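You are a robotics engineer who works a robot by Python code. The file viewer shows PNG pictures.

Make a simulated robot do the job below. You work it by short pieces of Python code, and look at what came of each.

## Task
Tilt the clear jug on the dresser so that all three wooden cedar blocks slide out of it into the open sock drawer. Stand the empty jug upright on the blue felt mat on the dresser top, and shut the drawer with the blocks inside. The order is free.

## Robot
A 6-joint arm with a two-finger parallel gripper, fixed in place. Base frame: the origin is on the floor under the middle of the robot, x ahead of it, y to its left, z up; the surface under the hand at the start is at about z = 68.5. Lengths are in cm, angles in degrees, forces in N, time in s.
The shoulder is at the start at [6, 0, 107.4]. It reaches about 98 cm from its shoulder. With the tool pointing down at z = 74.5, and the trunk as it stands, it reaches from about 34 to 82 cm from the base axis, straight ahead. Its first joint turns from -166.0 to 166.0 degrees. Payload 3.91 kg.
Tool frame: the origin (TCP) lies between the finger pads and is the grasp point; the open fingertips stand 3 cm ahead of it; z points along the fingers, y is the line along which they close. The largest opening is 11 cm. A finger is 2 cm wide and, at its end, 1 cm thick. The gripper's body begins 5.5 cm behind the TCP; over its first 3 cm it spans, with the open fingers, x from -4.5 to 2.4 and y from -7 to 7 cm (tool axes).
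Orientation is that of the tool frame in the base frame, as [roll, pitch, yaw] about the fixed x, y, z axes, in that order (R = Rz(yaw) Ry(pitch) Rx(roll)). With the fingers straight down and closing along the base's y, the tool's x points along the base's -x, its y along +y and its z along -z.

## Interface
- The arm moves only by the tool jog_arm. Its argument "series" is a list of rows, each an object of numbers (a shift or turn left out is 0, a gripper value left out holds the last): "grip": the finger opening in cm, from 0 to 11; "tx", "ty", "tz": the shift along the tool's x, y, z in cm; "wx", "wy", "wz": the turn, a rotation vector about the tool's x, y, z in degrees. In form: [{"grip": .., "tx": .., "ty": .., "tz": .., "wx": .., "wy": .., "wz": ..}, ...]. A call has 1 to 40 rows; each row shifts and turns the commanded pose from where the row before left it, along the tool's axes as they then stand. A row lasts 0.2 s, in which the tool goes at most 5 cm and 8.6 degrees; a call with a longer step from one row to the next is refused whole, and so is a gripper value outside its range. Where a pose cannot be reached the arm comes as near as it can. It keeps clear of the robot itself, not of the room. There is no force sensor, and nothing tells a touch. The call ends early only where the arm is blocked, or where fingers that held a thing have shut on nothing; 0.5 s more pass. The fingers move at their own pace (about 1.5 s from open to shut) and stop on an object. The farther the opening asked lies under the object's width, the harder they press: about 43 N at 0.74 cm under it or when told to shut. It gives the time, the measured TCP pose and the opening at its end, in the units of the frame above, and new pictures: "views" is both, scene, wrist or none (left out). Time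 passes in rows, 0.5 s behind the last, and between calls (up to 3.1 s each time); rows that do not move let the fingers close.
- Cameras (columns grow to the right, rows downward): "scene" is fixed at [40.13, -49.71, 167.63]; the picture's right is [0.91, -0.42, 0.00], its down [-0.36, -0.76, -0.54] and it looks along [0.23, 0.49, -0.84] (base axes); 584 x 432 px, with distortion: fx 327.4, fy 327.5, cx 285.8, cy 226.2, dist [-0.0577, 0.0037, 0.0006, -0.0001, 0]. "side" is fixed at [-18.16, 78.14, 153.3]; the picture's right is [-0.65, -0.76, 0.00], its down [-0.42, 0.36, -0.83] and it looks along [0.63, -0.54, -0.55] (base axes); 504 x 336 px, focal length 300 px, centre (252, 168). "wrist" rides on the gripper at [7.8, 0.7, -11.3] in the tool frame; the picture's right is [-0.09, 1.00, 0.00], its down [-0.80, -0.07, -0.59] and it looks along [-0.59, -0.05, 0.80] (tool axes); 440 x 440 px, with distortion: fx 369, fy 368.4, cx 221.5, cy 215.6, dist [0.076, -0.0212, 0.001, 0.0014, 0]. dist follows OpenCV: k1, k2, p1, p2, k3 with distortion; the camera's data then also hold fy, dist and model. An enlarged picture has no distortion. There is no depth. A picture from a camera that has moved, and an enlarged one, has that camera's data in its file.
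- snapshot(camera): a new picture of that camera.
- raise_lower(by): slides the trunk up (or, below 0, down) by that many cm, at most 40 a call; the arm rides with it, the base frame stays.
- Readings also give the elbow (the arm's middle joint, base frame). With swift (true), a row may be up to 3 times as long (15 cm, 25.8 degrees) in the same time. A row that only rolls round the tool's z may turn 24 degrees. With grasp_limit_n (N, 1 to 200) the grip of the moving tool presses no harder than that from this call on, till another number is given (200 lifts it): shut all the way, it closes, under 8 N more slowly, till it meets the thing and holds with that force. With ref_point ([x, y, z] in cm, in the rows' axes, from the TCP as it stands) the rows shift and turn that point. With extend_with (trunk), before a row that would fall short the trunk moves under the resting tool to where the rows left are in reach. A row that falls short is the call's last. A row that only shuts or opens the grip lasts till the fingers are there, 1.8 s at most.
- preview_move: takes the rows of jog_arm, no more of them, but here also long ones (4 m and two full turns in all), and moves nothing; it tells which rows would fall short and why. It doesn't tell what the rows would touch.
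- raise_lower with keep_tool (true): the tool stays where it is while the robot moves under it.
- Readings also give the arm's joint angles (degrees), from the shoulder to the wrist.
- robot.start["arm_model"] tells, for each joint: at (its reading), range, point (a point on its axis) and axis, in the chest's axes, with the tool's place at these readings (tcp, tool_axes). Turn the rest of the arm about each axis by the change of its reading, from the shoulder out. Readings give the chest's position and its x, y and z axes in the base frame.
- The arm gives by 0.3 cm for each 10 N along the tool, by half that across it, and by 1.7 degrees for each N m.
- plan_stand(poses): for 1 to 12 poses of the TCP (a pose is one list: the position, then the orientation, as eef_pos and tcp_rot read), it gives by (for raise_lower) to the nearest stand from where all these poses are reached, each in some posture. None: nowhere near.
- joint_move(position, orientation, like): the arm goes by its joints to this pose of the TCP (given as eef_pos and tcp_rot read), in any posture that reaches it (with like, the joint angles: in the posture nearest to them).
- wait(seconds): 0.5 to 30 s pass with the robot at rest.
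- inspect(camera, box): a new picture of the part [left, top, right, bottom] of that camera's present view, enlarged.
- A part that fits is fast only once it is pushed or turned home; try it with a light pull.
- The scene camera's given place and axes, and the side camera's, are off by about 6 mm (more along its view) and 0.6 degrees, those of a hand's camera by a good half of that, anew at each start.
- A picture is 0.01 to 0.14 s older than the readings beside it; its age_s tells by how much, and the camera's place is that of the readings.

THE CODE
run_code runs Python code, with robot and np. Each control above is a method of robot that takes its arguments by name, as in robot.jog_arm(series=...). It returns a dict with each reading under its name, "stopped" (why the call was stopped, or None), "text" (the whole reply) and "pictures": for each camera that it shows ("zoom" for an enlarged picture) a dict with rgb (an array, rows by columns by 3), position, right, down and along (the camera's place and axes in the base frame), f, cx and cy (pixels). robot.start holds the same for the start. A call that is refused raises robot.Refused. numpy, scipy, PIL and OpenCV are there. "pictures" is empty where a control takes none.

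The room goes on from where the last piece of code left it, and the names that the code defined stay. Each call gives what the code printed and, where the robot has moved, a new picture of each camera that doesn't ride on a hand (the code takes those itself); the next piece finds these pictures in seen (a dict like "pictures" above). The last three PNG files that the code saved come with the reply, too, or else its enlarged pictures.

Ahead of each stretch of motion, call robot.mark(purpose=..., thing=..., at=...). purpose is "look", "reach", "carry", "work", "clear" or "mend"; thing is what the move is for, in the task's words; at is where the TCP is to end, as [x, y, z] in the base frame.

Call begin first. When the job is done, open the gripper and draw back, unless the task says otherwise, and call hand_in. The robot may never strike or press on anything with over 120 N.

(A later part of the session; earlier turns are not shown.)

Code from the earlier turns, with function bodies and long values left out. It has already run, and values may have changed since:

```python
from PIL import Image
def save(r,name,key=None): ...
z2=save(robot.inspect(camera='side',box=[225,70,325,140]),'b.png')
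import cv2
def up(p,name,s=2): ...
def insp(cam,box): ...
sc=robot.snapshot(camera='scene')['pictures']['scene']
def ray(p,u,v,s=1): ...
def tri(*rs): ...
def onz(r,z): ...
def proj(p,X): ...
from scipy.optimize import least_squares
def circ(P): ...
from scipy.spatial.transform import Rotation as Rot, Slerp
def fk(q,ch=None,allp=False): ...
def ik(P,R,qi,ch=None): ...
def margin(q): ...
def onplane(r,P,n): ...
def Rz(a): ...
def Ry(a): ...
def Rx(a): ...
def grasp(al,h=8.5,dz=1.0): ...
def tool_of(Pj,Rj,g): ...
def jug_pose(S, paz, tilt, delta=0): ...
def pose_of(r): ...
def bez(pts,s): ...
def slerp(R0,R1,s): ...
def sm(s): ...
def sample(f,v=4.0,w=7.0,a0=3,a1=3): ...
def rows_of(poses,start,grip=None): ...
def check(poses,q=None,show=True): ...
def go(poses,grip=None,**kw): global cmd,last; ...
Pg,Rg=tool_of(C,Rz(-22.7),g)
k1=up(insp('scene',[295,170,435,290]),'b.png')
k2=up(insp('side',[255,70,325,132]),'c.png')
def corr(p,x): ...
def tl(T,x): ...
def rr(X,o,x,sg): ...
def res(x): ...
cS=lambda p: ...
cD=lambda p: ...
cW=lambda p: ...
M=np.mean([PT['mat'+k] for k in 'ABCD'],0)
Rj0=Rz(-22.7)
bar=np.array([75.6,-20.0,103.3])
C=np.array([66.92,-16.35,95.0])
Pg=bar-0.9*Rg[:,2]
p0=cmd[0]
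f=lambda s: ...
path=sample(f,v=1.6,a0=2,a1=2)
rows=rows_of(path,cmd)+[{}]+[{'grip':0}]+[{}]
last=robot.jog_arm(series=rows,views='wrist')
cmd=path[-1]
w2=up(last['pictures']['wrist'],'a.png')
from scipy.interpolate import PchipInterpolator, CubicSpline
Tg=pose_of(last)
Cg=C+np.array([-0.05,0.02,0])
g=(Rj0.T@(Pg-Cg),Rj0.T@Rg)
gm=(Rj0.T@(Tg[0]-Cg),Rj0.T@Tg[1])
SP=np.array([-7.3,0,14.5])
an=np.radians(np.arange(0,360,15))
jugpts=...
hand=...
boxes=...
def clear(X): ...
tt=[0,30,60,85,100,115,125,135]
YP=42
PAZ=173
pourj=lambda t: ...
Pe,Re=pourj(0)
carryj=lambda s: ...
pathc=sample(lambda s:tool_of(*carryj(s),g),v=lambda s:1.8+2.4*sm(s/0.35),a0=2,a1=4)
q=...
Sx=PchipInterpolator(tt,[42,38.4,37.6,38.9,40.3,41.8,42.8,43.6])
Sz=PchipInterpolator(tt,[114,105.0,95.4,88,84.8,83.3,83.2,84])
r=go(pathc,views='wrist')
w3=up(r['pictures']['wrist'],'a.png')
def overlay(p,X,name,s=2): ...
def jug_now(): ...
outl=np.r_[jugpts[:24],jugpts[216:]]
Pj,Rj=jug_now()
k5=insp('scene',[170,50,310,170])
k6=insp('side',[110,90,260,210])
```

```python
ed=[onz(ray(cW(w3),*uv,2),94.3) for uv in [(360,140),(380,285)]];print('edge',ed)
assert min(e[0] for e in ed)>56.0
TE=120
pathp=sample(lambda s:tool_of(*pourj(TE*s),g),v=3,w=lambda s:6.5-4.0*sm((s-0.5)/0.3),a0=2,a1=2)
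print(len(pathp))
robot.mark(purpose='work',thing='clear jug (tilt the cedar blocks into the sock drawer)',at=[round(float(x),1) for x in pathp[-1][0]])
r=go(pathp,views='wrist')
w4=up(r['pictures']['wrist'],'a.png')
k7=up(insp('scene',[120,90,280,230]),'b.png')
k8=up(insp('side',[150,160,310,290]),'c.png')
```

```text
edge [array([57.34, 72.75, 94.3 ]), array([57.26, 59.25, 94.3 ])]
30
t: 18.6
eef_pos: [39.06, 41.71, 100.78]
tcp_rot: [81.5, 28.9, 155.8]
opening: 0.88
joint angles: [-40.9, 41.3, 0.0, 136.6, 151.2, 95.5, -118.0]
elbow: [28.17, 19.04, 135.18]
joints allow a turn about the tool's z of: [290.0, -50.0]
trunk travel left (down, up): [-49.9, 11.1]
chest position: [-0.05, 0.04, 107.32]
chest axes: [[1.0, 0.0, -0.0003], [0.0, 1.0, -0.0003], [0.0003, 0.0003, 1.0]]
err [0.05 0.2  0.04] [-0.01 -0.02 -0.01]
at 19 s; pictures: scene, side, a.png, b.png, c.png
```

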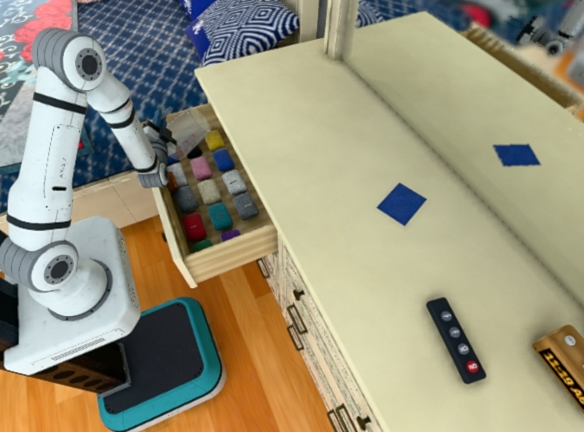

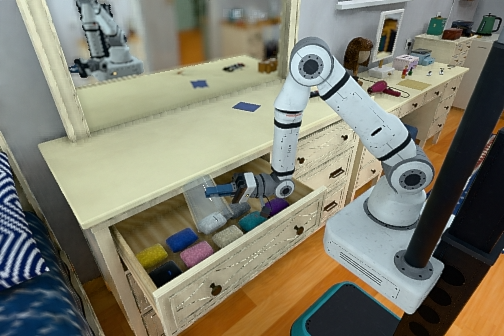

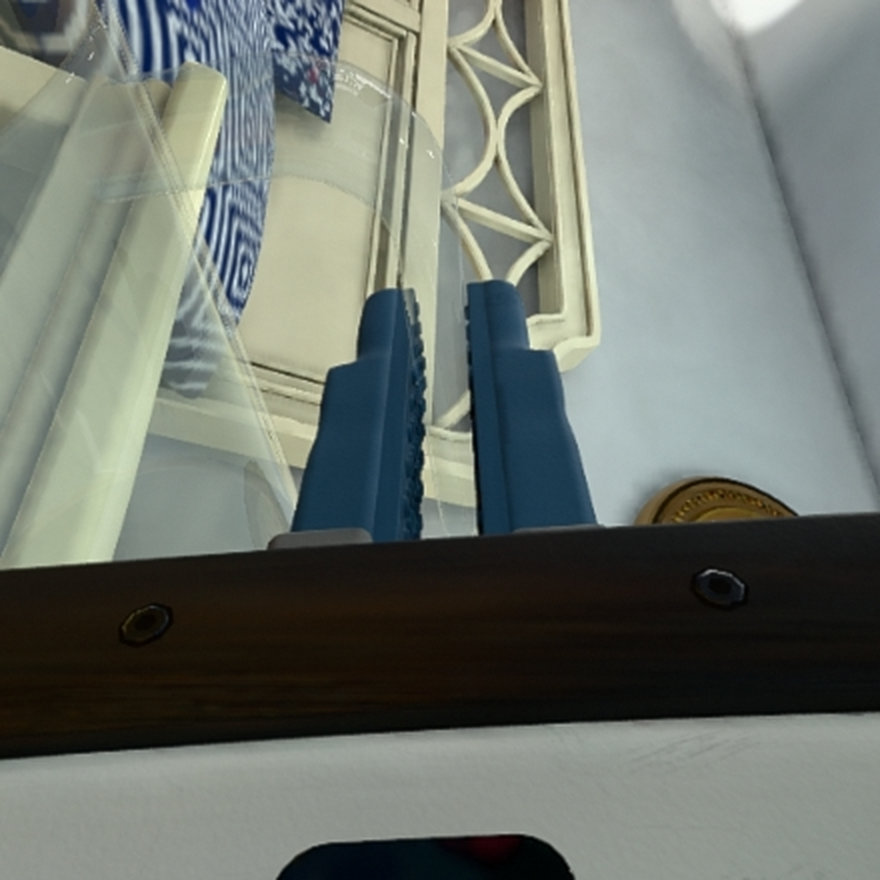

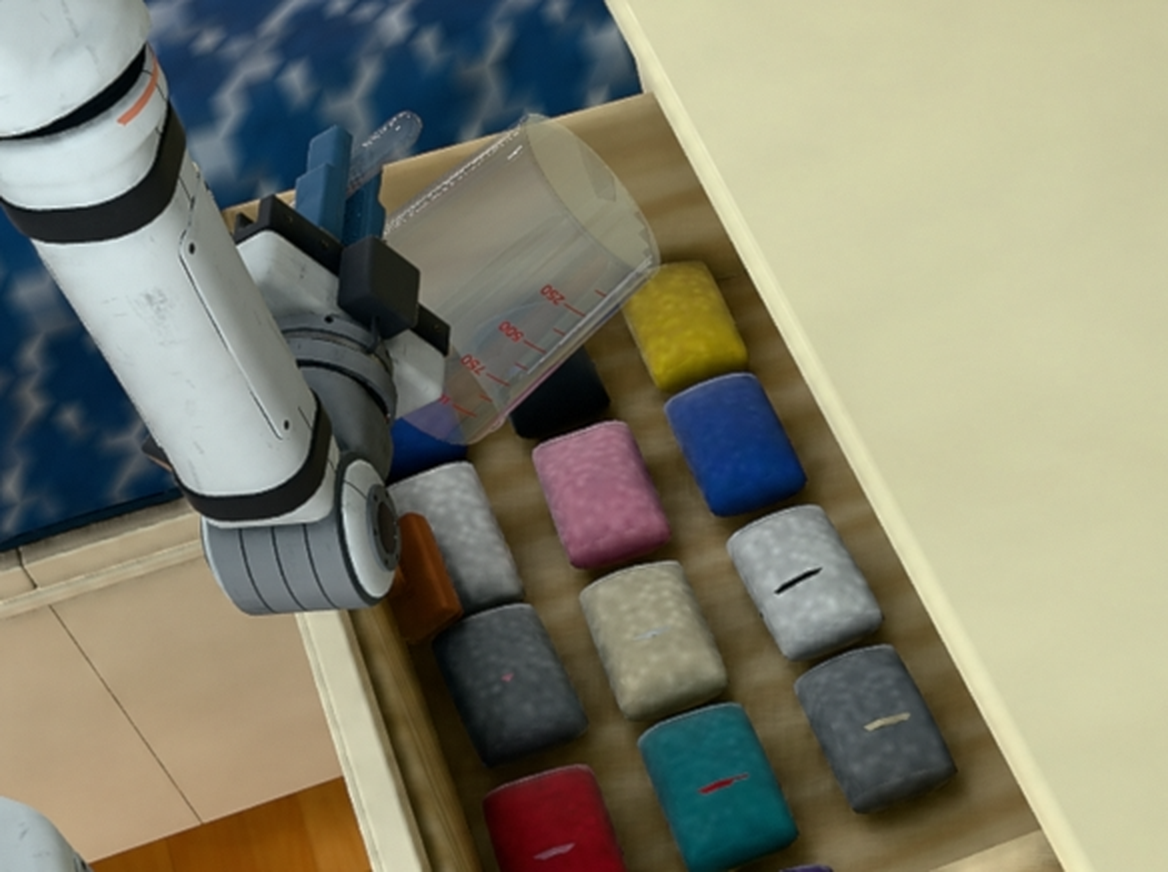

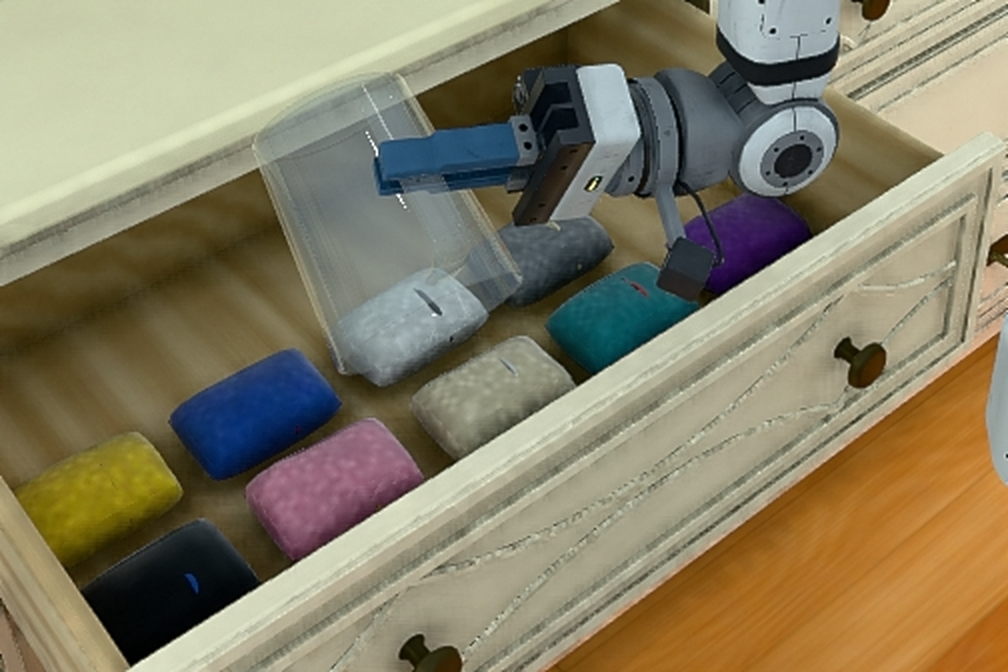

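```python
print([tri(ray(cS(k1),*a,2),ray(cW(w2),*b,2),ray(cD(c[0]),*c[1:])) for a,b,c in [((829,93),(766,138),(z2,46,181,1)),((869,407),(846,414),(k2,190,384,2)),((661,274),(592,296),(k2,108,454,2))]])
YAW=-78
Pm,Rm=tool_of(np.array([M[0],M[1],95.25]),Rz(YAW),g)
Ps=cmd[0]
def backf(s):
    Rj=Rz(PAZ-180+(YAW-PAZ+180)*sm((s-0.38)/0.55))@Ry(-TE*(1-sm((s+0.06)/0.76))/(1-sm(0.06/0.76)))
    return bez([Ps,Ps+[1,0,11],(52,36,115),(80,-8,112),Pm+[0,0,7],Pm+[0,0,1.3]],s),Rj@g[1]
pathb=sample(backf,v=lambda s:4.5-2.0*sm((s-0.8)/0.2),w=7.5,a0=2,a1=3)
print(len(pathb));q=np.array(last['joint angles'])
for P,R in pathb:
    q2,e=ik(P,R,q);Rj=R@g[1].T;Pj=P-Rj@g[0]
    print(P,q2.round(0),round(margin(q2)),round(np.abs(q2-q).max()),'jug',clear(Pj+jugpts@Rj.T),'hand',clear(P+hand@R.T));q=q2
print(robot.preview_move(series=rows_of(pathb,cmd))['text'])
```

```text
[(array([95.02, -7.29, 95.29]), [0.05, 0.08, 0.07]), (array([ 87.62, -20.12,  95.35]), [0.06, 0.07, 0.01]), (array([ 84.13, -11.93,  95.29]), [0.03, 0.06, 0.04])]
30
[ 39.14  41.49 101.7 ] [ -41.   39.    0.  137.  151.   94. -116.] 10 2 jug {'top': 3.2, 'body': 5.5, 'front': 6.3, 'socks': 10.8} hand {'front': 5.8, 'chest': 8.8}
[ 39.79  41.21 103.94] [ -40.   35.    0.  138.  151.   89. -109.] 9 7 jug {'top': 3.3, 'body': 6.0, 'front': 7.0} hand {'front': 8.5, 'chest': 10.6}
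[ 40.97  40.45 105.93] [ -38.   31.    0.  138.  149.   84. -100.] 9 9 jug {'top': 3.4, 'body': 6.2, 'front': 7.4} hand {'front': 11.2}
[ 42.36  39.36 107.35] [-35.  27.   0. 137. 146.  79. -90.] 10 9 jug {'top': 3.5, 'body': 6.3, 'front': 7.4} hand {}
[ 43.89  38.02 108.43] [-32.  25.   0. 136. 143.  75. -81.] 11 10 jug {'top': 3.5, 'body': 6.4, 'front': 7.5} hand {}
[ 45.54  36.45 109.3 ] [-29.  23.   0. 135. 138.  72. -70.] 12 10 jug {'top': 3.5, 'body': 6.5, 'front': 8.3} hand {}
[ 47.3   34.67 110.  ] [-25.  22.   0. 133. 133.  69. -60.] 14 10 jug {'top': 3.4, 'body': 6.5, 'front': 9.5} hand {'top': 11.6}
[ 49.14  32.7  110.56] [-21.  21.   0. 131. 127.  67. -49.] 16 11 jug {'top': 3.3, 'body': 6.6, 'front': 11.0} hand {'top': 11.2}
[ 51.08  30.56 111.02] [-17.  21.   0. 129. 120.  66. -38.] 18 11 jug {'top': 3.1, 'body': 6.6} hand {'top': 10.9}
[ 53.1   28.26 111.39] [-13.  21.   0. 126. 114.  66. -27.] 21 11 jug {'top': 3.0, 'body': 6.6} hand {'top': 10.6}
[ 55.19  25.79 111.68] [ -9.  22.   0. 122. 107.  66. -17.] 25 11 jug {'top': 2.8, 'body': 6.6} hand {'top': 10.4}
[ 57.36  23.18 111.89] [ -5.  24.   0. 118. 101.  68.  -6.] 29 10 jug {'top': 2.8, 'body': 6.6} hand {'top': 10.4}
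[ 59.57  20.44 112.04] [ -2.  26.   0. 114.  96.  69.   3.] 33 10 jug {'top': 2.9, 'body': 6.7} hand {'top': 10.6}
[ 61.82  17.63 112.12] [  2.  27.   0. 110.  93.  70.  12.] 37 9 jug {'top': 3.1, 'body': 6.8} hand {'top': 10.9}
[ 64.07  14.75 112.15] [  5.  29.   0. 106.  91.  70.  20.] 41 8 jug {'top': 3.4, 'body': 7.1} hand {'top': 11.4}
[ 66.32  11.84 112.13] [  7.  31.   0. 102.  89.  70.  28.] 45 7 jug {'top': 4.0, 'body': 7.5} hand {'top': 11.9}
[ 68.57   8.89 112.07] [10. 33.  0. 98. 88. 70. 35.] 45 7 jug {'top': 4.9, 'body': 8.0} hand {}
[ 70.81   5.92 111.96] [12. 35.  0. 95. 88. 69. 41.] 46 6 jug {'top': 5.7, 'body': 8.8} hand {}
[ 73.05   2.94 111.8 ] [14. 37.  0. 91. 89. 67. 47.] 48 6 jug {'top': 6.4, 'body': 9.5} hand {}
[ 75.28  -0.06 111.6 ] [16. 39.  0. 88. 89. 65. 51.] 50 5 jug {'top': 6.9, 'body': 10.0} hand {}
[ 77.51  -3.07 111.36] [17. 41.  0. 84. 91. 62. 55.] 53 4 jug {'top': 7.2, 'body': 10.3} hand {}
[ 79.73  -6.09 111.06] [18. 43.  0. 81. 93. 59. 58.] 56 3 jug {'top': 7.3, 'body': 10.4} hand {}
[ 81.93  -9.08 110.7 ] [19. 45.  0. 78. 95. 55. 60.] 60 4 jug {'top': 7.1, 'body': 10.2} hand {'top': 11.9}
[ 84.09 -12.03 110.27] [20. 47.  0. 75. 97. 50. 61.] 65 5 jug {'top': 6.6, 'body': 9.7} hand {'top': 11.5}
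[ 86.24 -14.95 109.74] [21. 49.  0. 71. 99. 45. 62.] 65 5 jug {'top': 6.1, 'body': 9.2} hand {'top': 11.0}
[ 88.38 -17.85 109.04] [ 21.  52.   0.  66. 101.  40.  63.] 63 5 jug {'top': 5.4, 'body': 8.5} hand {'top': 10.3}
[ 90.52 -20.7  107.99] [ 21.  56.   0.  60. 102.  35.  65.] 58 6 jug {'top': 4.4, 'body': 7.5} hand {'top': 9.2}
[ 91.95 -22.57 106.62] [ 22.  60.   0.  54. 100.  33.  68.] 52 6 jug {'top': 3.0, 'body': 6.1} hand {'top': 7.9, 'body': 11.0}
[ 92.36 -23.08 105.49] [ 22.  62.   0.  52. 100.  33.  68.] 50 2 jug {'top': 1.9, 'body': 5.0} hand {'top': 6.7, 'body': 9.8}
[ 92.38 -23.12 105.08] [ 22.  63.   0.  52. 100.  33.  68.] 50 0 jug {'top': 1.5, 'body': 4.5} hand {'top': 6.3, 'body': 9.4}
every row is in reach
at 19 s; pictures: scene, side
```

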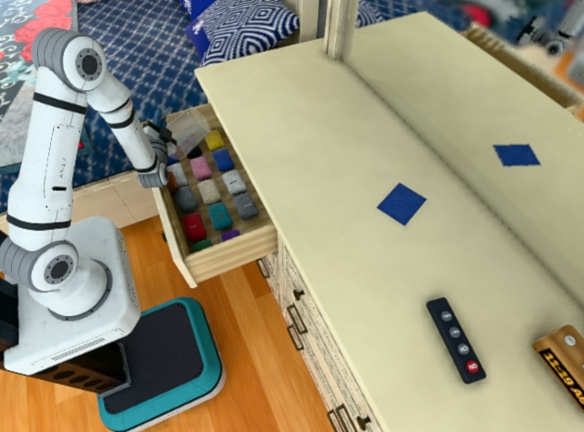

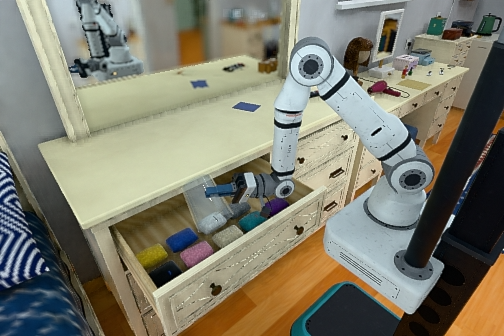

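```python
print('mirror foot',onz(ray(cS(sc),900,345,2),95))
robot.mark(purpose='carry',thing='clear jug',at=[round(float(x),1) for x in Pm])
r=go(pathb,views='wrist')
w5=r['pictures']['wrist']
Pj,Rj=jug_now();print(Pj)
k9=insp('scene',[360,145,470,235]);overlay(cS(k9),Pj+outl@Rj.T,'a.png')
k10=insp('side',[215,62,285,118]);overlay(cD(k10),Pj+outl@Rj.T,'b.png')
k11=up(insp('scene',[135,130,235,215]),'c.png')
```

```text
mirror foot [111.39 -10.1   95.  ]
t: 25.2
eef_pos: [92.17, -23.16, 104.88]
tcp_rot: [179.9, -75.0, 12.0]
opening: 0.88
joint angles: [22.2, 62.1, 0.0, 53.4, 101.7, 33.5, 66.1]
elbow: [40.2, -14.09, 122.34]
joints allow a turn about the tool's z of: [100.0, -240.0]
trunk travel left (down, up): [-49.9, 11.1]
chest position: [-0.04, 0.01, 107.32]
chest axes: [[1.0, 0.0, -0.0004], [0.0, 1.0, 0.0], [0.0004, 0.0, 1.0]]
err [-0.21 -0.04 -0.2 ] [-0.03 -0.01 -0.1 ]
[ 91.15 -13.89  96.32]
at 25 s; pictures: scene, side, a.png, b.png, c.png
```

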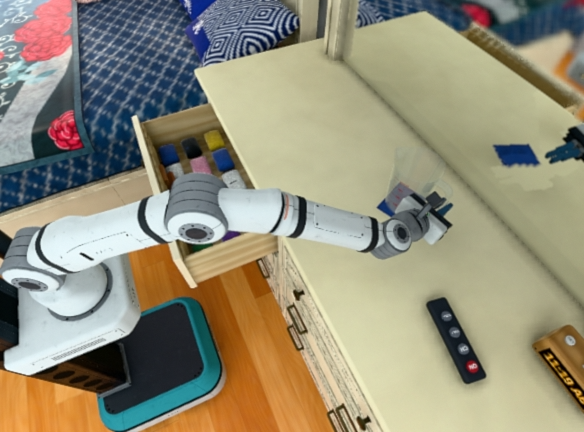

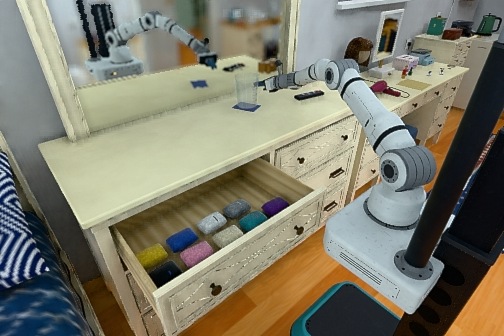

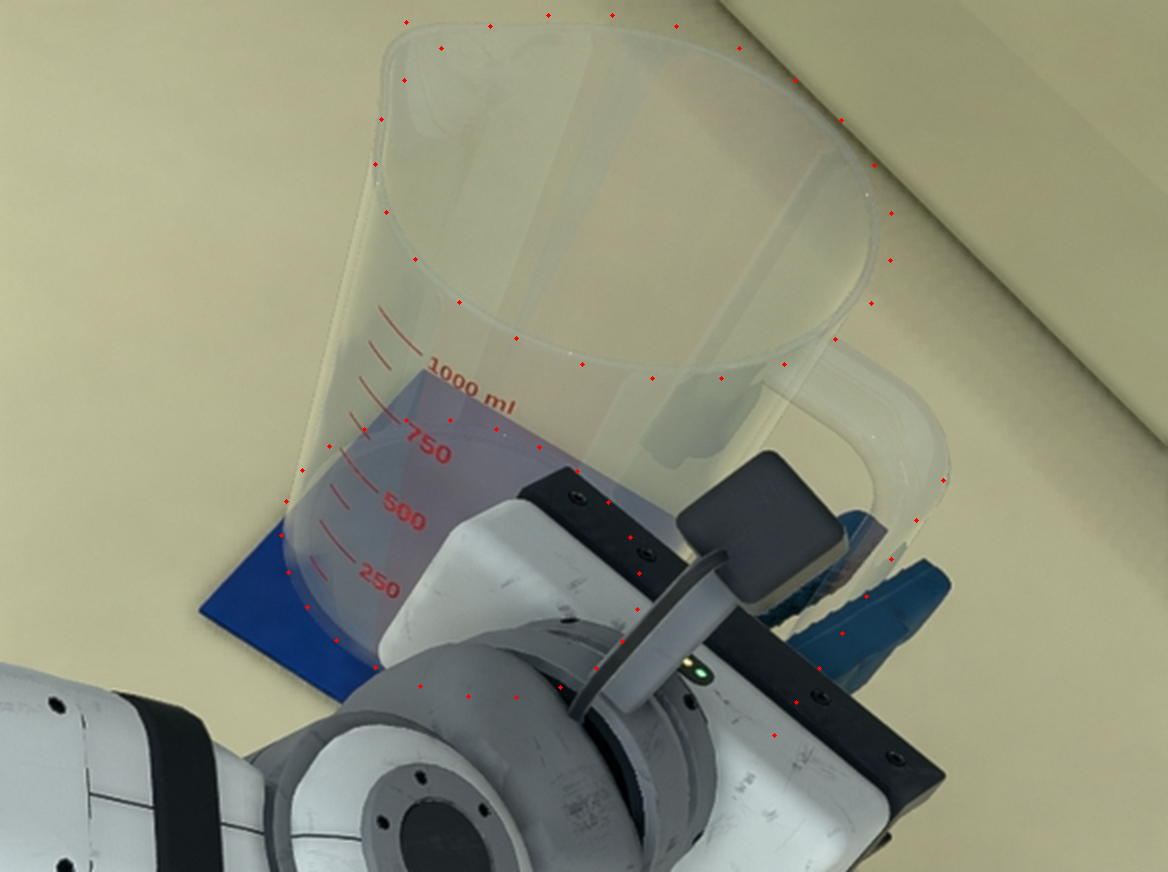

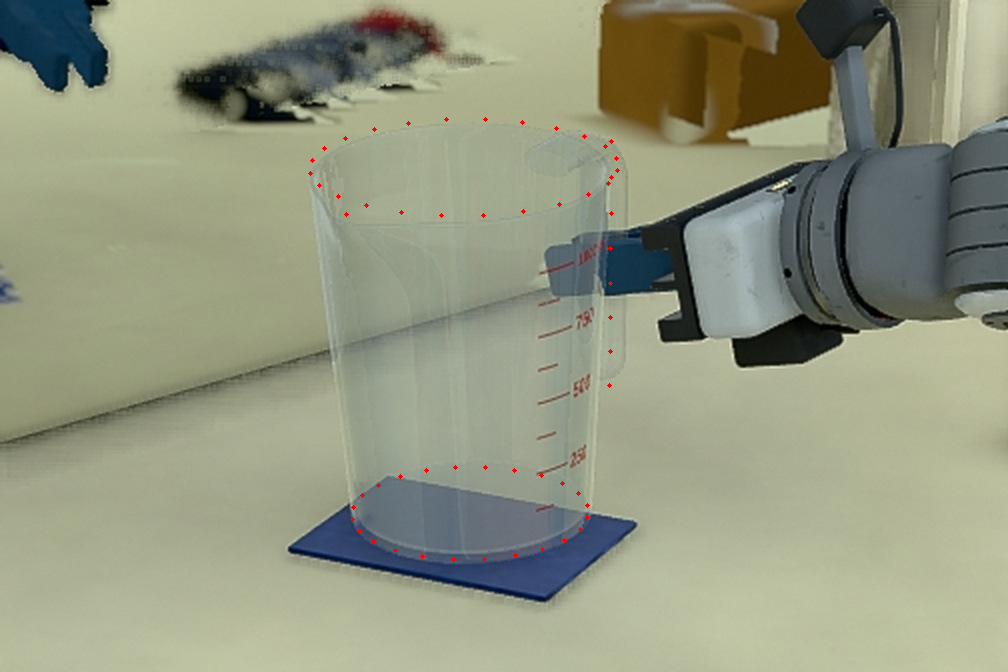

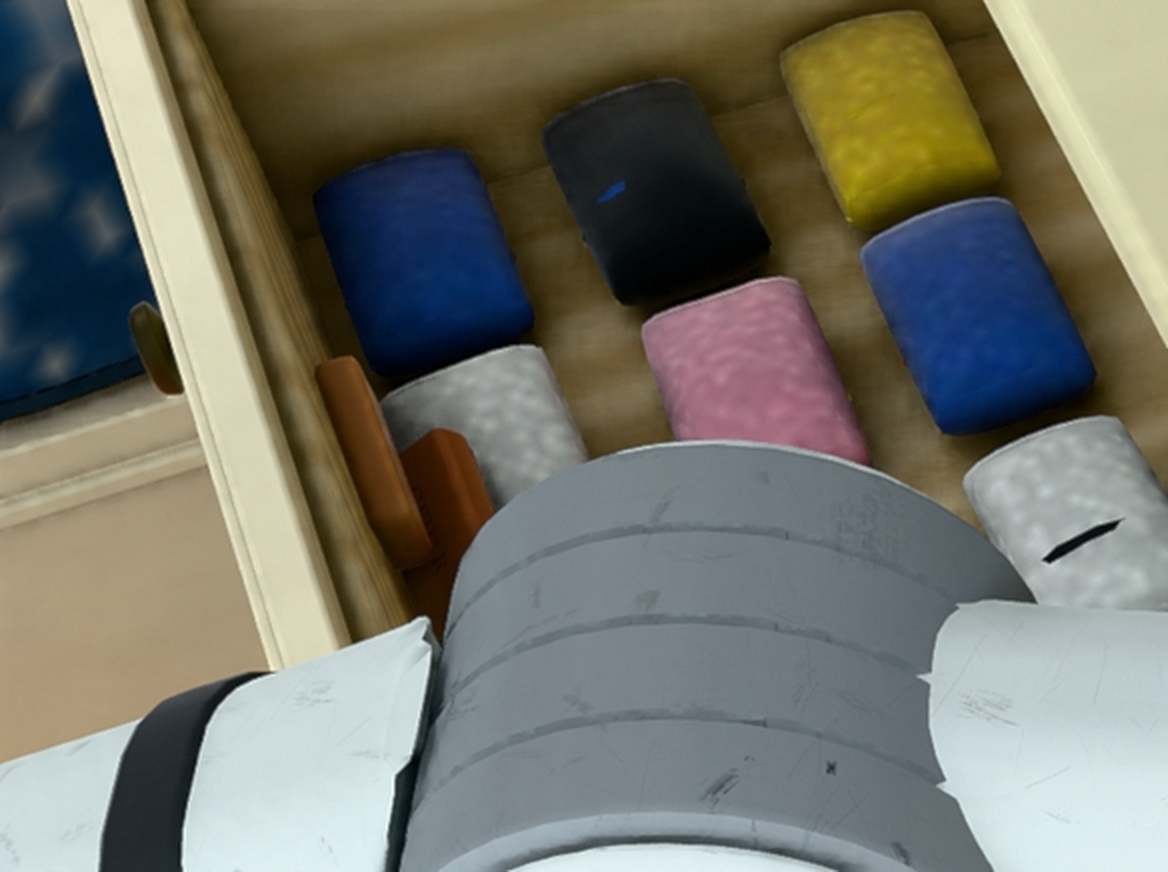

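```python
p0=cmd[0];d=np.array([0.13,0.2,-1.1])
path=[(p0+d*s,cmd[1]) for s in (0.35,0.75,1.0)]
robot.mark(purpose='carry',thing='clear jug',at=[round(float(x),1) for x in path[-1][0]])
r=go(path)
print(jug_now())
k12=up(insp('side',[222,85,272,118]),'a.png')
robot.mark(purpose='clear',thing='clear jug',at=[round(float(x),1) for x in path[-1][0]])
last=robot.jog_arm(series=[{'grip':3.6}],views='wrist');print(last['text'])
w6=up(last['pictures']['wrist'],'b.png')
k13=up(insp('side',[222,85,272,118]),'c.png')
```

```text
t: 26.2
eef_pos: [92.41, -23.02, 103.97]
tcp_rot: [-177.0, -75.0, 8.8]
opening: 0.88
joint angles: [22.1, 63.2, 0.0, 52.8, 102.4, 33.8, 66.1]
elbow: [41.05, -13.95, 122.01]
joints allow a turn about the tool's z of: [100.0, -230.0]
trunk travel left (down, up): [-49.9, 11.1]
chest position: [-0.08, -0.01, 107.33]
chest axes: [[1.0, 0.0, 0.0001], [0.0, 1.0, 0.0002], [-0.0001, -0.0002, 1.0]]
err [-0.1  -0.1  -0.01] [ 0.76  0.14 -0.3 ]
(array([ 91.4 , -13.63,  95.54]), array([[ 0.2 ,  0.98, -0.  ],
       [-0.98,  0.2 , -0.  ],
       [-0.  ,  0.  ,  1.  ]]))
t: 27.2
eef_pos: [92.22, -22.87, 103.87]
tcp_rot: [-179.6, -75.0, 11.4]
opening: 3.61
joint angles: [22.0, 63.1, 0.0, 53.1, 102.8, 33.4, 65.0]
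elbow: [40.81, -14.27, 122.05]
joints allow a turn about the tool's z of: [100.0, -230.0]
trunk travel left (down, up): [-49.9, 11.1]
chest position: [-0.06, 0.01, 107.32]
chest axes: [[1.0, 0.0, -0.0001], [0.0, 1.0, 0.0], [0.0001, 0.0, 1.0]]
at 27 s; pictures: scene, side, a.png, b.png, c.png
```

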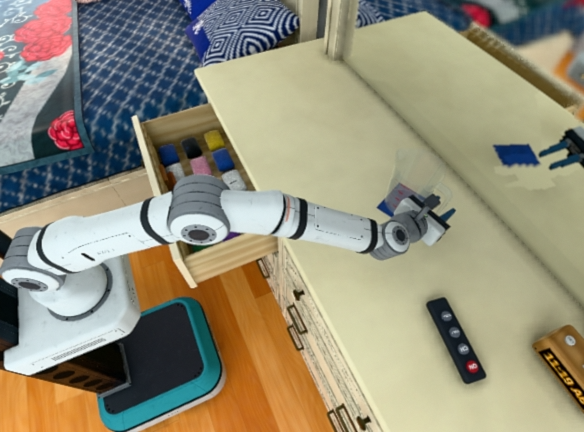

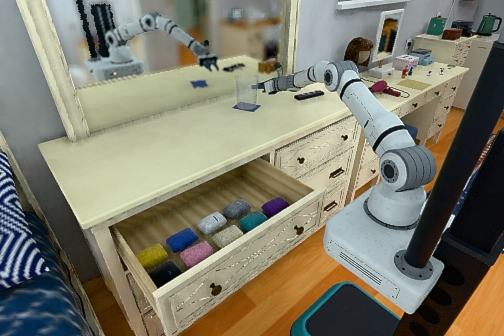

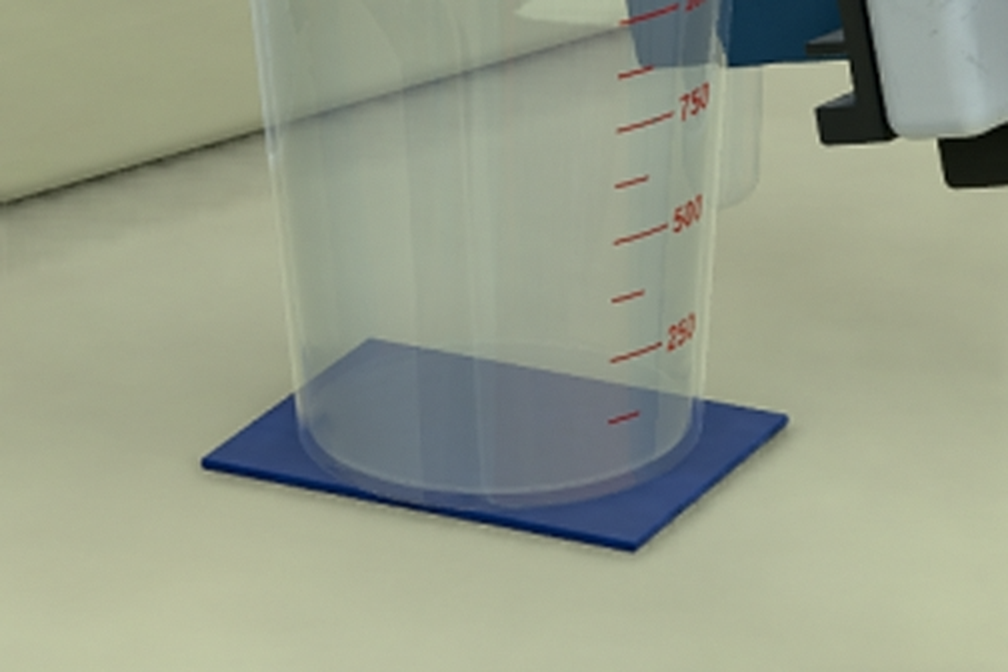

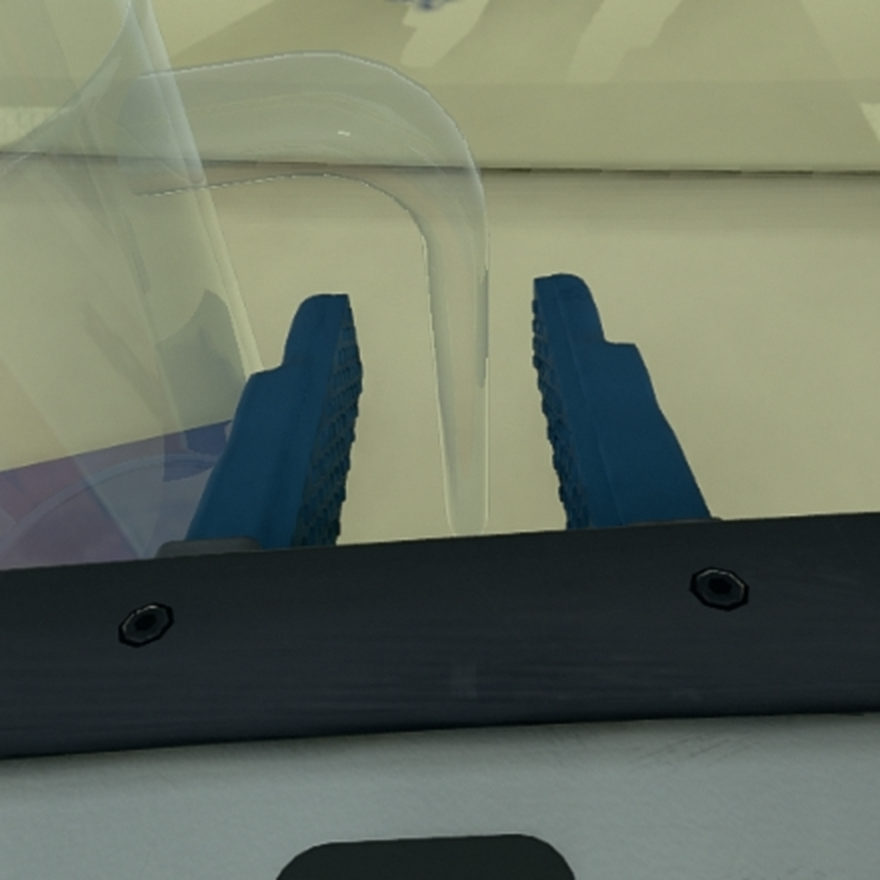

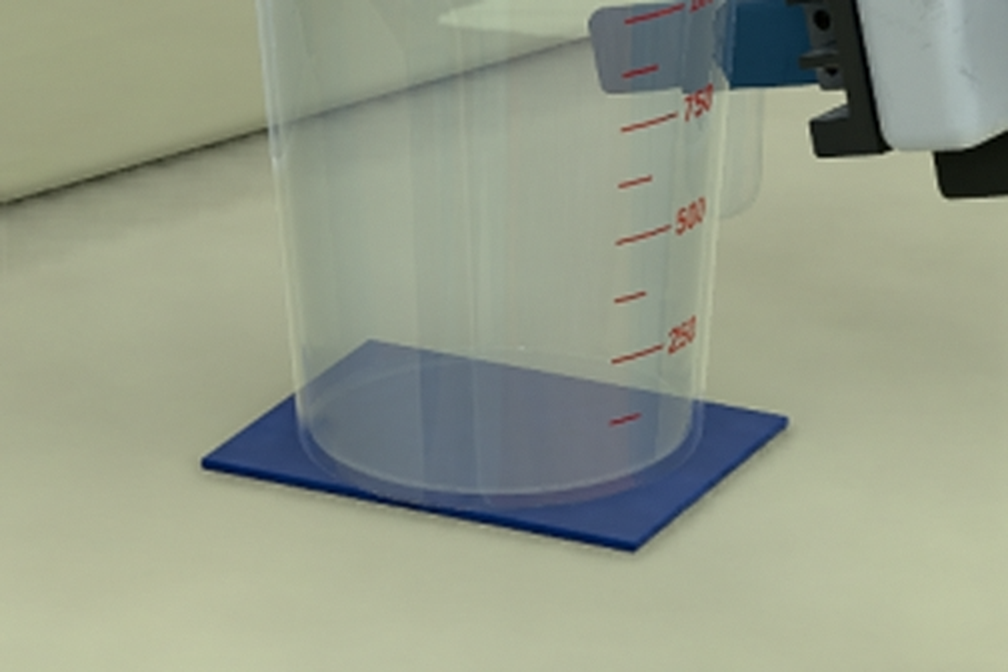

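```python
def toolR(az,pitch):
    a=np.radians(pitch);z=np.array([np.cos(a),0,-np.sin(a)]);y=np.array([0,-1.,0]);return Rz(az)@np.c_[np.cross(y,z),y,z]
qn=np.array(last['joint angles'])
Pw=cmd[0]-10*cmd[1][:,2]; qw,_=ik(Pw,cmd[1],qn);print(Pw,qw)
for az,pi in [(0,30),(0,35),(10,35)]:
    q=np.array([-80,40,0,130,70,-90,30.])
    for P in [(24,36,94),(23,35,80.5),(40,34,80.5),(56,34,80.5)]:
        q,e=ik(np.array(P,float),toolR(az,pi),q);print(az,pi,P,q.round(0),round(margin(q)),fk(q,allp=True)[2][5],clear(np.array(P)+hand@toolR(az,pi).T))
for P,az,pi in [((24,36,96),0,35),((34,37,99),10,52)]:
    qe,_=ik(np.array(P,float),toolR(az,pi),np.array([-80,40,0,130,70,-90,30.]))
    for s in np.linspace(0,1,11):
        q=qw+(qe-qw)*s;p,R=fk(q);X=p+hand@R.T
        print(q.round(0),p,R[:,2],round((np.linalg.norm(X[:,:2]-M[:2],axis=1)-6.2).min(),1),clear(X))
k14=up(insp('side',[255,105,375,215]),'a.png')
k15=up(insp('scene',[250,235,390,432]),'b.png')
```

```text
[ 83.07 -24.93 106.57] [ 26.7   48.93   0.    77.43 111.54  40.5   50.85]
0 30 (24, 36, 94) [-90.  31.   0. 136.  97. -61. 165.] 7 [  6.25  36.   104.25] {'front': 5.2, 'chest': 8.0}
0 30 (23, 35, 80.5) [-91.  54.   0. 131.  88. -60. 186.] -14 [ 5.25 35.   90.75] {'front': 3.1, 'socks': 6.9, 'chest': 7.0}
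0 30 (40, 34, 80.5) [-64.  54.   0. 127.  64. -60. 181.] -9 [22.25 34.   90.75] {'front': 0.0, 'socks': 4.8, 'chest': 7.5}
0 30 (56, 34, 80.5) [-46.  57.   0. 111.  53. -52. 169.] 3 [38.25 34.   90.75] {'top': 3.9, 'body': 0.0, 'front': 0.8, 'socks': 4.8}
0 35 (24, 36, 94) [-88.  29.   0. 136.  98. -56. 162.] 10 [  7.21  36.   105.76] {'front': 5.2, 'chest': 8.1}
0 35 (23, 35, 80.5) [-90.  51.   0. 132.  87. -55. 184.] -12 [ 6.21 35.   92.26] {'front': 3.2, 'socks': 6.9, 'chest': 7.0}
0 35 (40, 34, 80.5) [-63.  52.   0. 127.  64. -55. 179.] -7 [23.21 34.   92.26] {'front': 0.0, 'socks': 4.7, 'chest': 7.8}
0 35 (56, 34, 80.5) [-46.  55.   0. 111.  55. -46. 166.] 6 [39.21 34.   92.26] {'top': 2.6, 'body': 0.0, 'front': 2.9, 'socks': 4.7}
10 35 (24, 36, 94) [-87.  27.   0. 141.  86. -53. 165.] 6 [  7.46  33.08 105.76] {'front': 5.0, 'chest': 6.9}
10 35 (23, 35, 80.5) [-89.  51.   0. 137.  74. -57. 190.] -18 [ 6.46 32.08 92.26] {'front': 2.9, 'socks': 6.7, 'chest': 5.1}
10 35 (40, 34, 80.5) [-61.  51.   0. 131.  49. -57. 182.] -10 [23.46 31.08 92.26] {'front': 0.0, 'socks': 4.7, 'chest': 4.6}
10 35 (56, 34, 80.5) [-43.  54.   0. 114.  38. -46. 171.] 1 [39.46 31.08 92.26] {'top': 2.0, 'body': 0.0, 'front': 3.0, 'socks': 4.7}
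[ 27.  49.   0.  77. 112.  40.  51.] [ 83.07 -24.93 106.57] [ 0.94  0.2  -0.26] 4.1 {'top': 7.8, 'body': 10.9}
[ 15.  47.   0.  83. 110.  31.  62.] [ 84.09 -11.08 102.76] [ 0.87  0.26 -0.41] -2.2 {'top': 4.8, 'body': 7.9}
[  4.  44.   0.  89. 109.  21.  72.] [81.9   2.   99.26] [ 0.78  0.29 -0.55] 6.9 {'top': 1.2, 'body': 4.3}
[ -8.  42.   0.  95. 108.  11.  83.] [76.98 13.52 96.26] [ 0.68  0.28 -0.67] 17.8 {'top': 0.0, 'body': 1.0}
[-19.  40.   0. 101. 107.   2.  94.] [70.03 22.93 93.87] [ 0.6   0.24 -0.77] 29.0 {'top': 0.0, 'body': 0.0}
[-31.  37.   0. 107. 106.  -8. 104.] [61.83 29.95 92.22] [ 0.54  0.17 -0.82] 39.6 {'top': 0.0, 'body': 0.0}
[-42.  35.   0. 113. 105. -18. 115.] [53.15 34.6  91.36] [ 0.53  0.08 -0.85] 49.1 {'top': 2.3, 'body': 3.4}
[-54.  33.   0. 118. 104. -27. 126.] [44.65 37.09 91.34] [ 0.56  0.   -0.83] 57.7 {'top': 9.8, 'body': 11.8, 'front': 7.8}
[-65.  30.   0. 124. 103. -37. 136.] [36.81 37.84 92.14] [ 0.63 -0.05 -0.78] 65.2 {'front': 5.5}
[-77.  28.   0. 130. 102. -47. 147.] [29.91 37.32 93.72] [ 0.72 -0.05 -0.69] 70.1 {'front': 3.5, 'chest': 10.8}
[-88.  26.   0. 136. 101. -56. 158.] [24. 36. 96.] [ 0.82 -0.   -0.57] 73.8 {'front': 6.9, 'chest': 8.5}
[ 27.  49.   0.  77. 112.  40.  51.] [ 83.07 -24.93 106.57] [ 0.94  0.2  -0.26] 4.1 {'top': 7.8, 'body': 10.9}
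[ 17.  46.   0.  83. 111.  33.  58.] [ 83.94 -13.49 104.92] [ 0.89  0.26 -0.37] -2.3 {'top': 7.0, 'body': 10.1}
[  8.  43.   0.  88. 110.  26.  65.] [ 82.68  -2.49 103.35] [ 0.83  0.3  -0.47] 4.4 {'top': 5.6, 'body': 8.7}
[ -1.  39.   0.  93. 109.  19.  73.] [ 79.49   7.62 101.91] [ 0.76  0.32 -0.57] 12.0 {'top': 3.9, 'body': 7.0}
[-10.  36.   0.  99. 108.  12.  80.] [ 74.7   16.5  100.67] [ 0.69  0.32 -0.65] 21.5 {'top': 2.4, 'body': 5.5}
[-20.  33.   0. 104. 108.   4.  87.] [68.68 23.89 99.65] [ 0.63  0.3  -0.71] 30.9 {'top': 1.3, 'body': 4.4}
[-29.  30.   0. 110. 107.  -3.  94.] [61.83 29.65 98.9 ] [ 0.58  0.27 -0.77] 39.7 {'top': 0.5, 'body': 3.6}
[-38.  27.   0. 115. 106. -10. 101.] [54.57 33.74 98.45] [ 0.56  0.22 -0.8 ] 47.6 {'top': 1.0, 'body': 4.5}
[-47.  23.   0. 120. 105. -17. 109.] [47.29 36.21 98.31] [ 0.55  0.18 -0.82] 54.7 {'top': 6.8, 'body': 9.9}
[-57.  20.   0. 126. 105. -24. 116.] [40.35 37.23 98.49] [ 0.57  0.14 -0.81] 60.8 {'front': 11.9}
[-66.  17.   0. 131. 104. -32. 123.] [34. 37. 99.] [ 0.61  0.11 -0.79] 65.9 {'front': 8.9}
at 27 s; pictures: a.png, b.png
```

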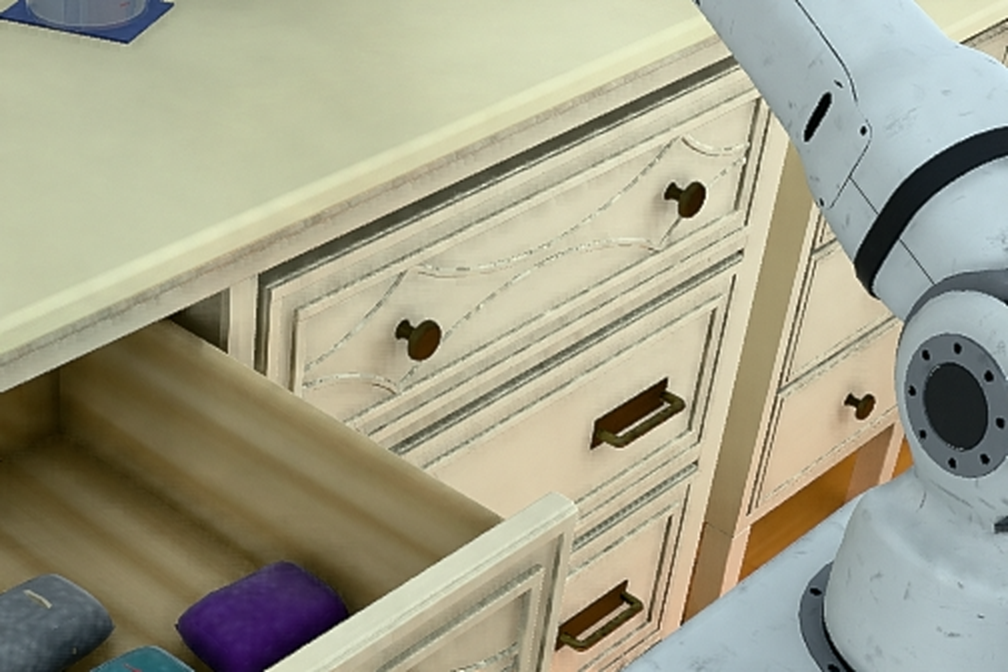

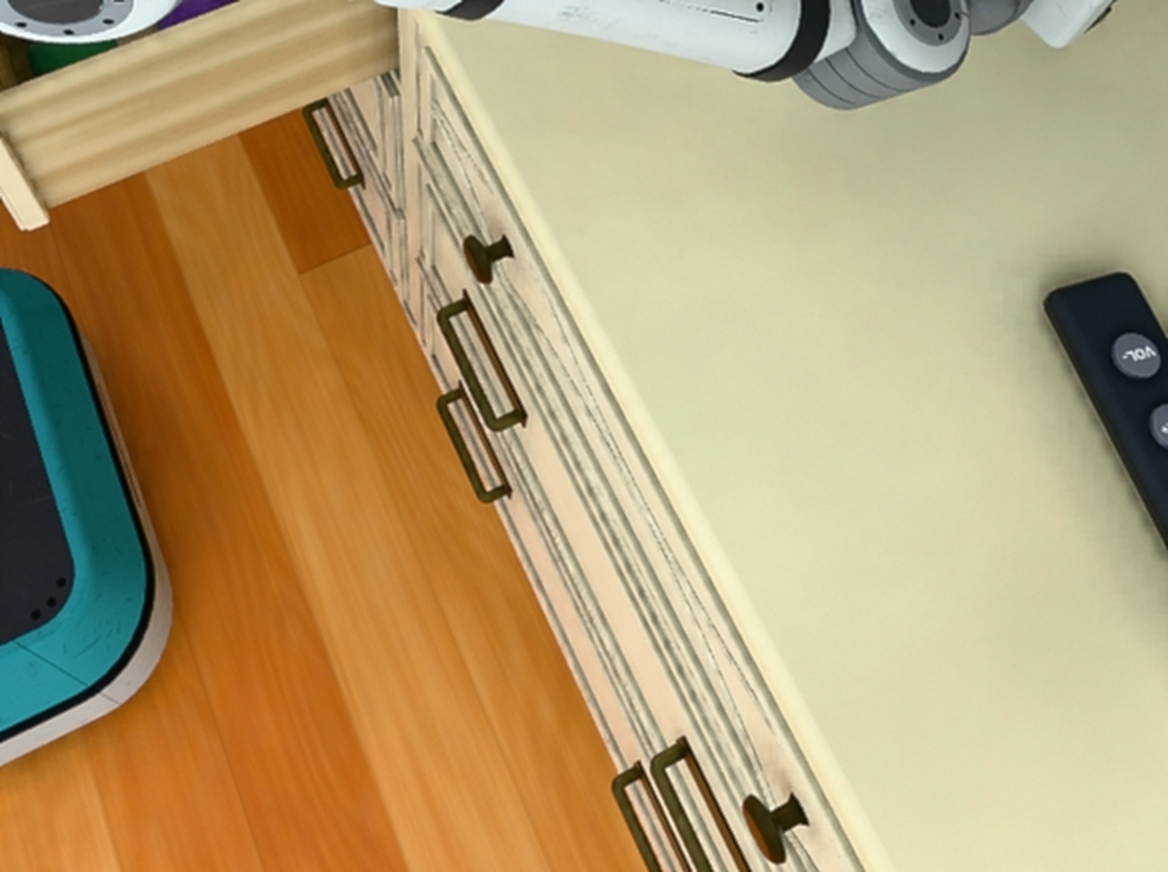

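```python
Rp=toolR(0,28)@Rz(-90)
Ppush0=np.array([23.6,35.0,80.0])
qe,_=ik(Ppush0,Rp,np.array([-90,50,0,130,88,-60,95.]));print(qe)
Ps,Rs=cmd; zs=Rs[:,2]
kn=np.array([Ps,Ps-5*zs,Ps-10*zs,(76,-23,108),(64,-5,107.5),(46,22,103),(32,34.5,98),(24.3,36.5,90),Ppush0])
dd=np.r_[0,np.cumsum(np.linalg.norm(np.diff(kn,axis=0),axis=1))];L=dd[-1];print(dd)
cs=CubicSpline(dd,kn,bc_type='natural')
ds=np.linspace(0,L,161);Q=[];q=np.array(last['joint angles']);qa=q.copy()
qs_end=[];qq=qe
for d in ds[::-1]:
    if d>L-45: qq,_=ik(cs(d),Rp,qq)
    qs_end.append(qq)
qs_end=qs_end[::-1]
for d,qb in zip(ds,qs_end):
    qa,_=ik(cs(14*np.tanh(d/14) if d>0 else 0),Rs,qa)
    b=sm((d-7)/(L-7-6))
    wj=qa[4:]*(1-b)+qb[4:]*b
    s=least_squares(lambda x:fk(np.r_[x[0],x[1],0,x[2],wj])[0]-cs(d),q[[0,1,3]])
    q=np.r_[s.x[0],s.x[1],0,s.x[2],wj];Q.append(q)
Qs=CubicSpline(ds/L,np.array(Q))
def ff(s):
    p,R=fk(Qs(s));return p,Rot.from_matrix(R).as_matrix()
patht=sample(ff,v=lambda s:2.8+1.9*sm(s/0.1)-1.2*sm((s-0.8)/0.15),w=8,a0=2,a1=3)
patht[-1]=(Ppush0,Rp)
print(len(patht));q=np.array(last['joint angles'])
Bk=np.array([34,40,72.])
for i,(P,R) in enumerate(patht):
    q=Q[int(np.argmin([np.linalg.norm(cs(d)-P) for d in ds]))];X=P+hand@R.T
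    cam=dict(position=P+R@[7.8,.7,-11.3],right=R@[-.09,1,0],down=R@[-.8,-.07,-.59],along=R@[-.59,-.05,.8],f=369,cx=221,cy=215)
    print(i,P,q.round(0),R[:,2],round((np.linalg.norm(X[:,:2]-M[:2],axis=1)-6.2).min(),1),clear(X),cam['position'].round(0),proj(cam,Bk)[0].round(0))
rows=rows_of(patht,cmd)
print(robot.preview_move(series=rows+rows_of([(np.array([57.5,34,80]),Rp)],patht[-1]))['text'])
print(robot.preview_move(series=rows+[{'wz':100}])['text'])
```

```text
[-90.71  55.6    0.   130.47  87.48 -62.09  96.87]
[  0.     5.    10.    17.46  39.1   71.86  91.28 102.57 112.7 ]
31
0 [ 91.87 -23.04 104.16] [ 22.  62.   0.  54. 103.  34.  64.] [ 0.94  0.2  -0.26] 0.3 {'top': 5.4, 'body': 8.5} [ 83. -26. 115.] [-1456.  1619.]
1 [ 89.86 -23.44 104.7 ] [ 23.  59.   0.  61. 106.  35.  60.] [ 0.94  0.2  -0.26] 1.1 {'top': 6.0, 'body': 9.1} [ 81. -26. 115.] [-1286.  1451.]
2 [ 86.75 -24.2  105.57] [ 25.  54.   0.  69. 109.  38.  55.] [ 0.94  0.2  -0.26] 1.9 {'top': 6.9, 'body': 10.0} [ 78. -27. 116.] [-1068.  1243.]
3 [ 82.82 -24.94 106.63] [ 27.  48.   0.  79. 111.  39.  52.] [ 0.94  0.19 -0.28] 4.2 {'top': 8.1, 'body': 11.2} [ 74. -27. 117.] [-845. 1044.]
4 [ 78.47 -24.18 107.58] [ 28.  42.   0.  88. 111.  40.  50.] [ 0.93  0.18 -0.31] 6.6 {'top': 9.6} [ 71. -27. 119.] [-634.  870.]
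5 [ 74.56 -22.02 108.2 ] [ 27.  36.   0.  96. 111.  38.  49.] [ 0.91  0.18 -0.37] 9.0 {'top': 10.8} [ 67. -24. 120.] [-484.  738.]
6 [ 71.39 -18.89 108.46] [ 26.  30.   0. 104. 109.  36.  49.] [ 0.88  0.19 -0.43] 11.2 {'top': 11.2} [ 65. -21. 120.] [-387.  637.]
7 [ 68.93 -15.23 108.41] [ 23.  25.   0. 109. 107.  32.  49.] [ 0.85  0.2  -0.49] 12.9 {'top': 10.9} [ 63. -17. 121.] [-328.  558.]
8 [ 66.94 -11.39 108.16] [ 19.  22.   0. 114. 104.  29.  50.] [ 0.81  0.21 -0.55] 14.7 {'top': 10.5} [ 62. -13. 121.] [-295.  494.]
9 [ 65.17  -7.54 107.79] [ 15.  19.   0. 117. 101.  24.  51.] [ 0.77  0.21 -0.6 ] 17.0 {'top': 9.9} [ 61.  -8. 121.] [-279.  438.]
10 [ 63.42  -3.8  107.35] [ 11.  16.   0. 120.  98.  20.  52.] [ 0.73  0.2  -0.65] 19.7 {'top': 9.3} [ 60.  -4. 121.] [-276.  388.]
11 [ 61.59  -0.23 106.87] [  6.  14.   0. 123.  94.  15.  53.] [ 0.7   0.19 -0.69] 22.9 {'top': 8.6, 'body': 11.7} [ 58.   1. 120.] [-283.  339.]
12 [ 59.67   3.17 106.36] [  1.  12.   0. 125.  91.  11.  55.] [ 0.67  0.17 -0.72] 26.2 {'top': 7.9, 'body': 11.0} [ 57.   5. 120.] [-299.  291.]
13 [ 57.69   6.4  105.83] [ -5.  10.   0. 128.  87.   5.  56.] [ 0.65  0.15 -0.74] 29.4 {'top': 7.2, 'body': 10.4} [ 55.   9. 119.] [-319.  241.]
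14 [ 55.65   9.48 105.3 ] [-10.   9.   0. 130.  84.   1.  57.] [ 0.64  0.13 -0.76] 32.8 {'top': 6.7, 'body': 10.2} [ 52.  13. 118.] [-341.  190.]
15 [ 53.56  12.44 104.76] [-17.   8.   0. 132.  80.  -5.  59.] [ 0.64  0.11 -0.76] 36.2 {'top': 6.7, 'body': 10.5} [ 50.  17. 117.] [-360.  136.]
16 [ 51.43  15.29 104.24] [-23.   8.   0. 134.  77. -10.  60.] [ 0.65  0.1  -0.75] 39.0 {'top': 7.5, 'body': 11.2} [ 47.  21. 116.] [-370.   82.]
17 [ 49.26  18.05 103.72] [-29.   7.   0. 137.  73. -14.  61.] [ 0.66  0.1  -0.74] 42.1 {'top': 8.5} [ 44.  24. 115.] [-366.   32.]
18 [ 46.77  21.08 103.17] [-35.   8.   0. 138.  73. -20.  62.] [ 0.69  0.09 -0.72] 45.9 {'top': 9.6} [ 41.  27. 114.] [-340.    5.]
19 [ 43.96  24.38 102.57] [-44.   9.   0. 139.  76. -27.  62.] [ 0.72  0.07 -0.69] 50.4 {'top': 11.5} [ 37.  31. 113.] [-294.    4.]
20 [ 41.    27.58 101.86] [-54.  11.   0. 139.  79. -35.  63.] [ 0.75  0.06 -0.66] 55.1 {} [ 34.  34. 111.] [-241.   13.]
21 [ 37.85  30.55 100.87] [-62.  15.   0. 139.  83. -42.  64.] [ 0.78  0.04 -0.63] 59.7 {'front': 11.0} [ 30.  38. 109.] [-184.   25.]
22 [34.48 33.1  99.41] [-70.  19.   0. 138.  86. -49.  66.] [ 0.81  0.03 -0.59] 64.0 {'front': 9.2, 'chest': 11.2} [ 26.  41. 107.] [-128.   36.]
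23 [30.97 34.96 97.32] [-77.  24.   0. 137.  89. -54.  69.] [ 0.84  0.01 -0.55] 67.8 {'front': 6.6, 'chest': 10.4} [ 22.  43. 104.] [-70.  42.]
24 [27.7  36.05 94.7 ] [-83.  30.   0. 136.  92. -58.  74.] [ 0.86  0.   -0.51] 71.1 {'front': 4.0, 'chest': 10.7} [ 18.  44. 101.] [-15.  42.]
25 [25.17 36.49 91.67] [-88.  36.   0. 134.  93. -61.  79.] [ 0.87 -0.   -0.49] 73.3 {'front': 2.6, 'chest': 9.8} [16. 44. 98.] [34. 39.]
26 [23.77 36.39 88.36] [-90.  42.   0. 133.  93. -62.  84.] [ 0.88 -0.   -0.47] 74.4 {'front': 2.3, 'chest': 8.5} [14. 44. 94.] [77. 34.]
27 [23.37 35.95 85.  ] [-91.  47.   0. 132.  91. -62.  90.] [ 0.88  0.   -0.47] 74.4 {'front': 2.2, 'socks': 9.8, 'chest': 7.9} [14. 44. 91.] [116.  26.]
28 [23.44 35.44 82.21] [-91.  52.   0. 131.  89. -62.  94.] [ 0.88 -0.   -0.47] 74.1 {'front': 2.2, 'socks': 7.5, 'chest': 7.4} [14. 43. 88.] [148.  17.]
29 [23.56 35.11 80.55] [-91.  54.   0. 131.  88. -62.  96.] [ 0.88  0.   -0.47] 73.8 {'front': 2.1, 'socks': 6.2, 'chest': 7.1} [14. 43. 86.] [168.  11.]
30 [23.6 35.  80. ] [-91.  56.   0. 130.  87. -62.  97.] [ 0.88  0.   -0.47] 73.7 {'front': 2.0, 'socks': 5.9, 'chest': 7.0} [14. 43. 86.] [175.   8.]
every row is in reach
would fall short: row 32 (row 32: joint 6 at its end (1 is at the shoulder); short by 0.1 cm and 24.0 degrees; another posture of the arm reaches the last pose; with extend_with the robot looks for a place from which the rows are in reach)
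at 27 s; pictures: scene, side
```

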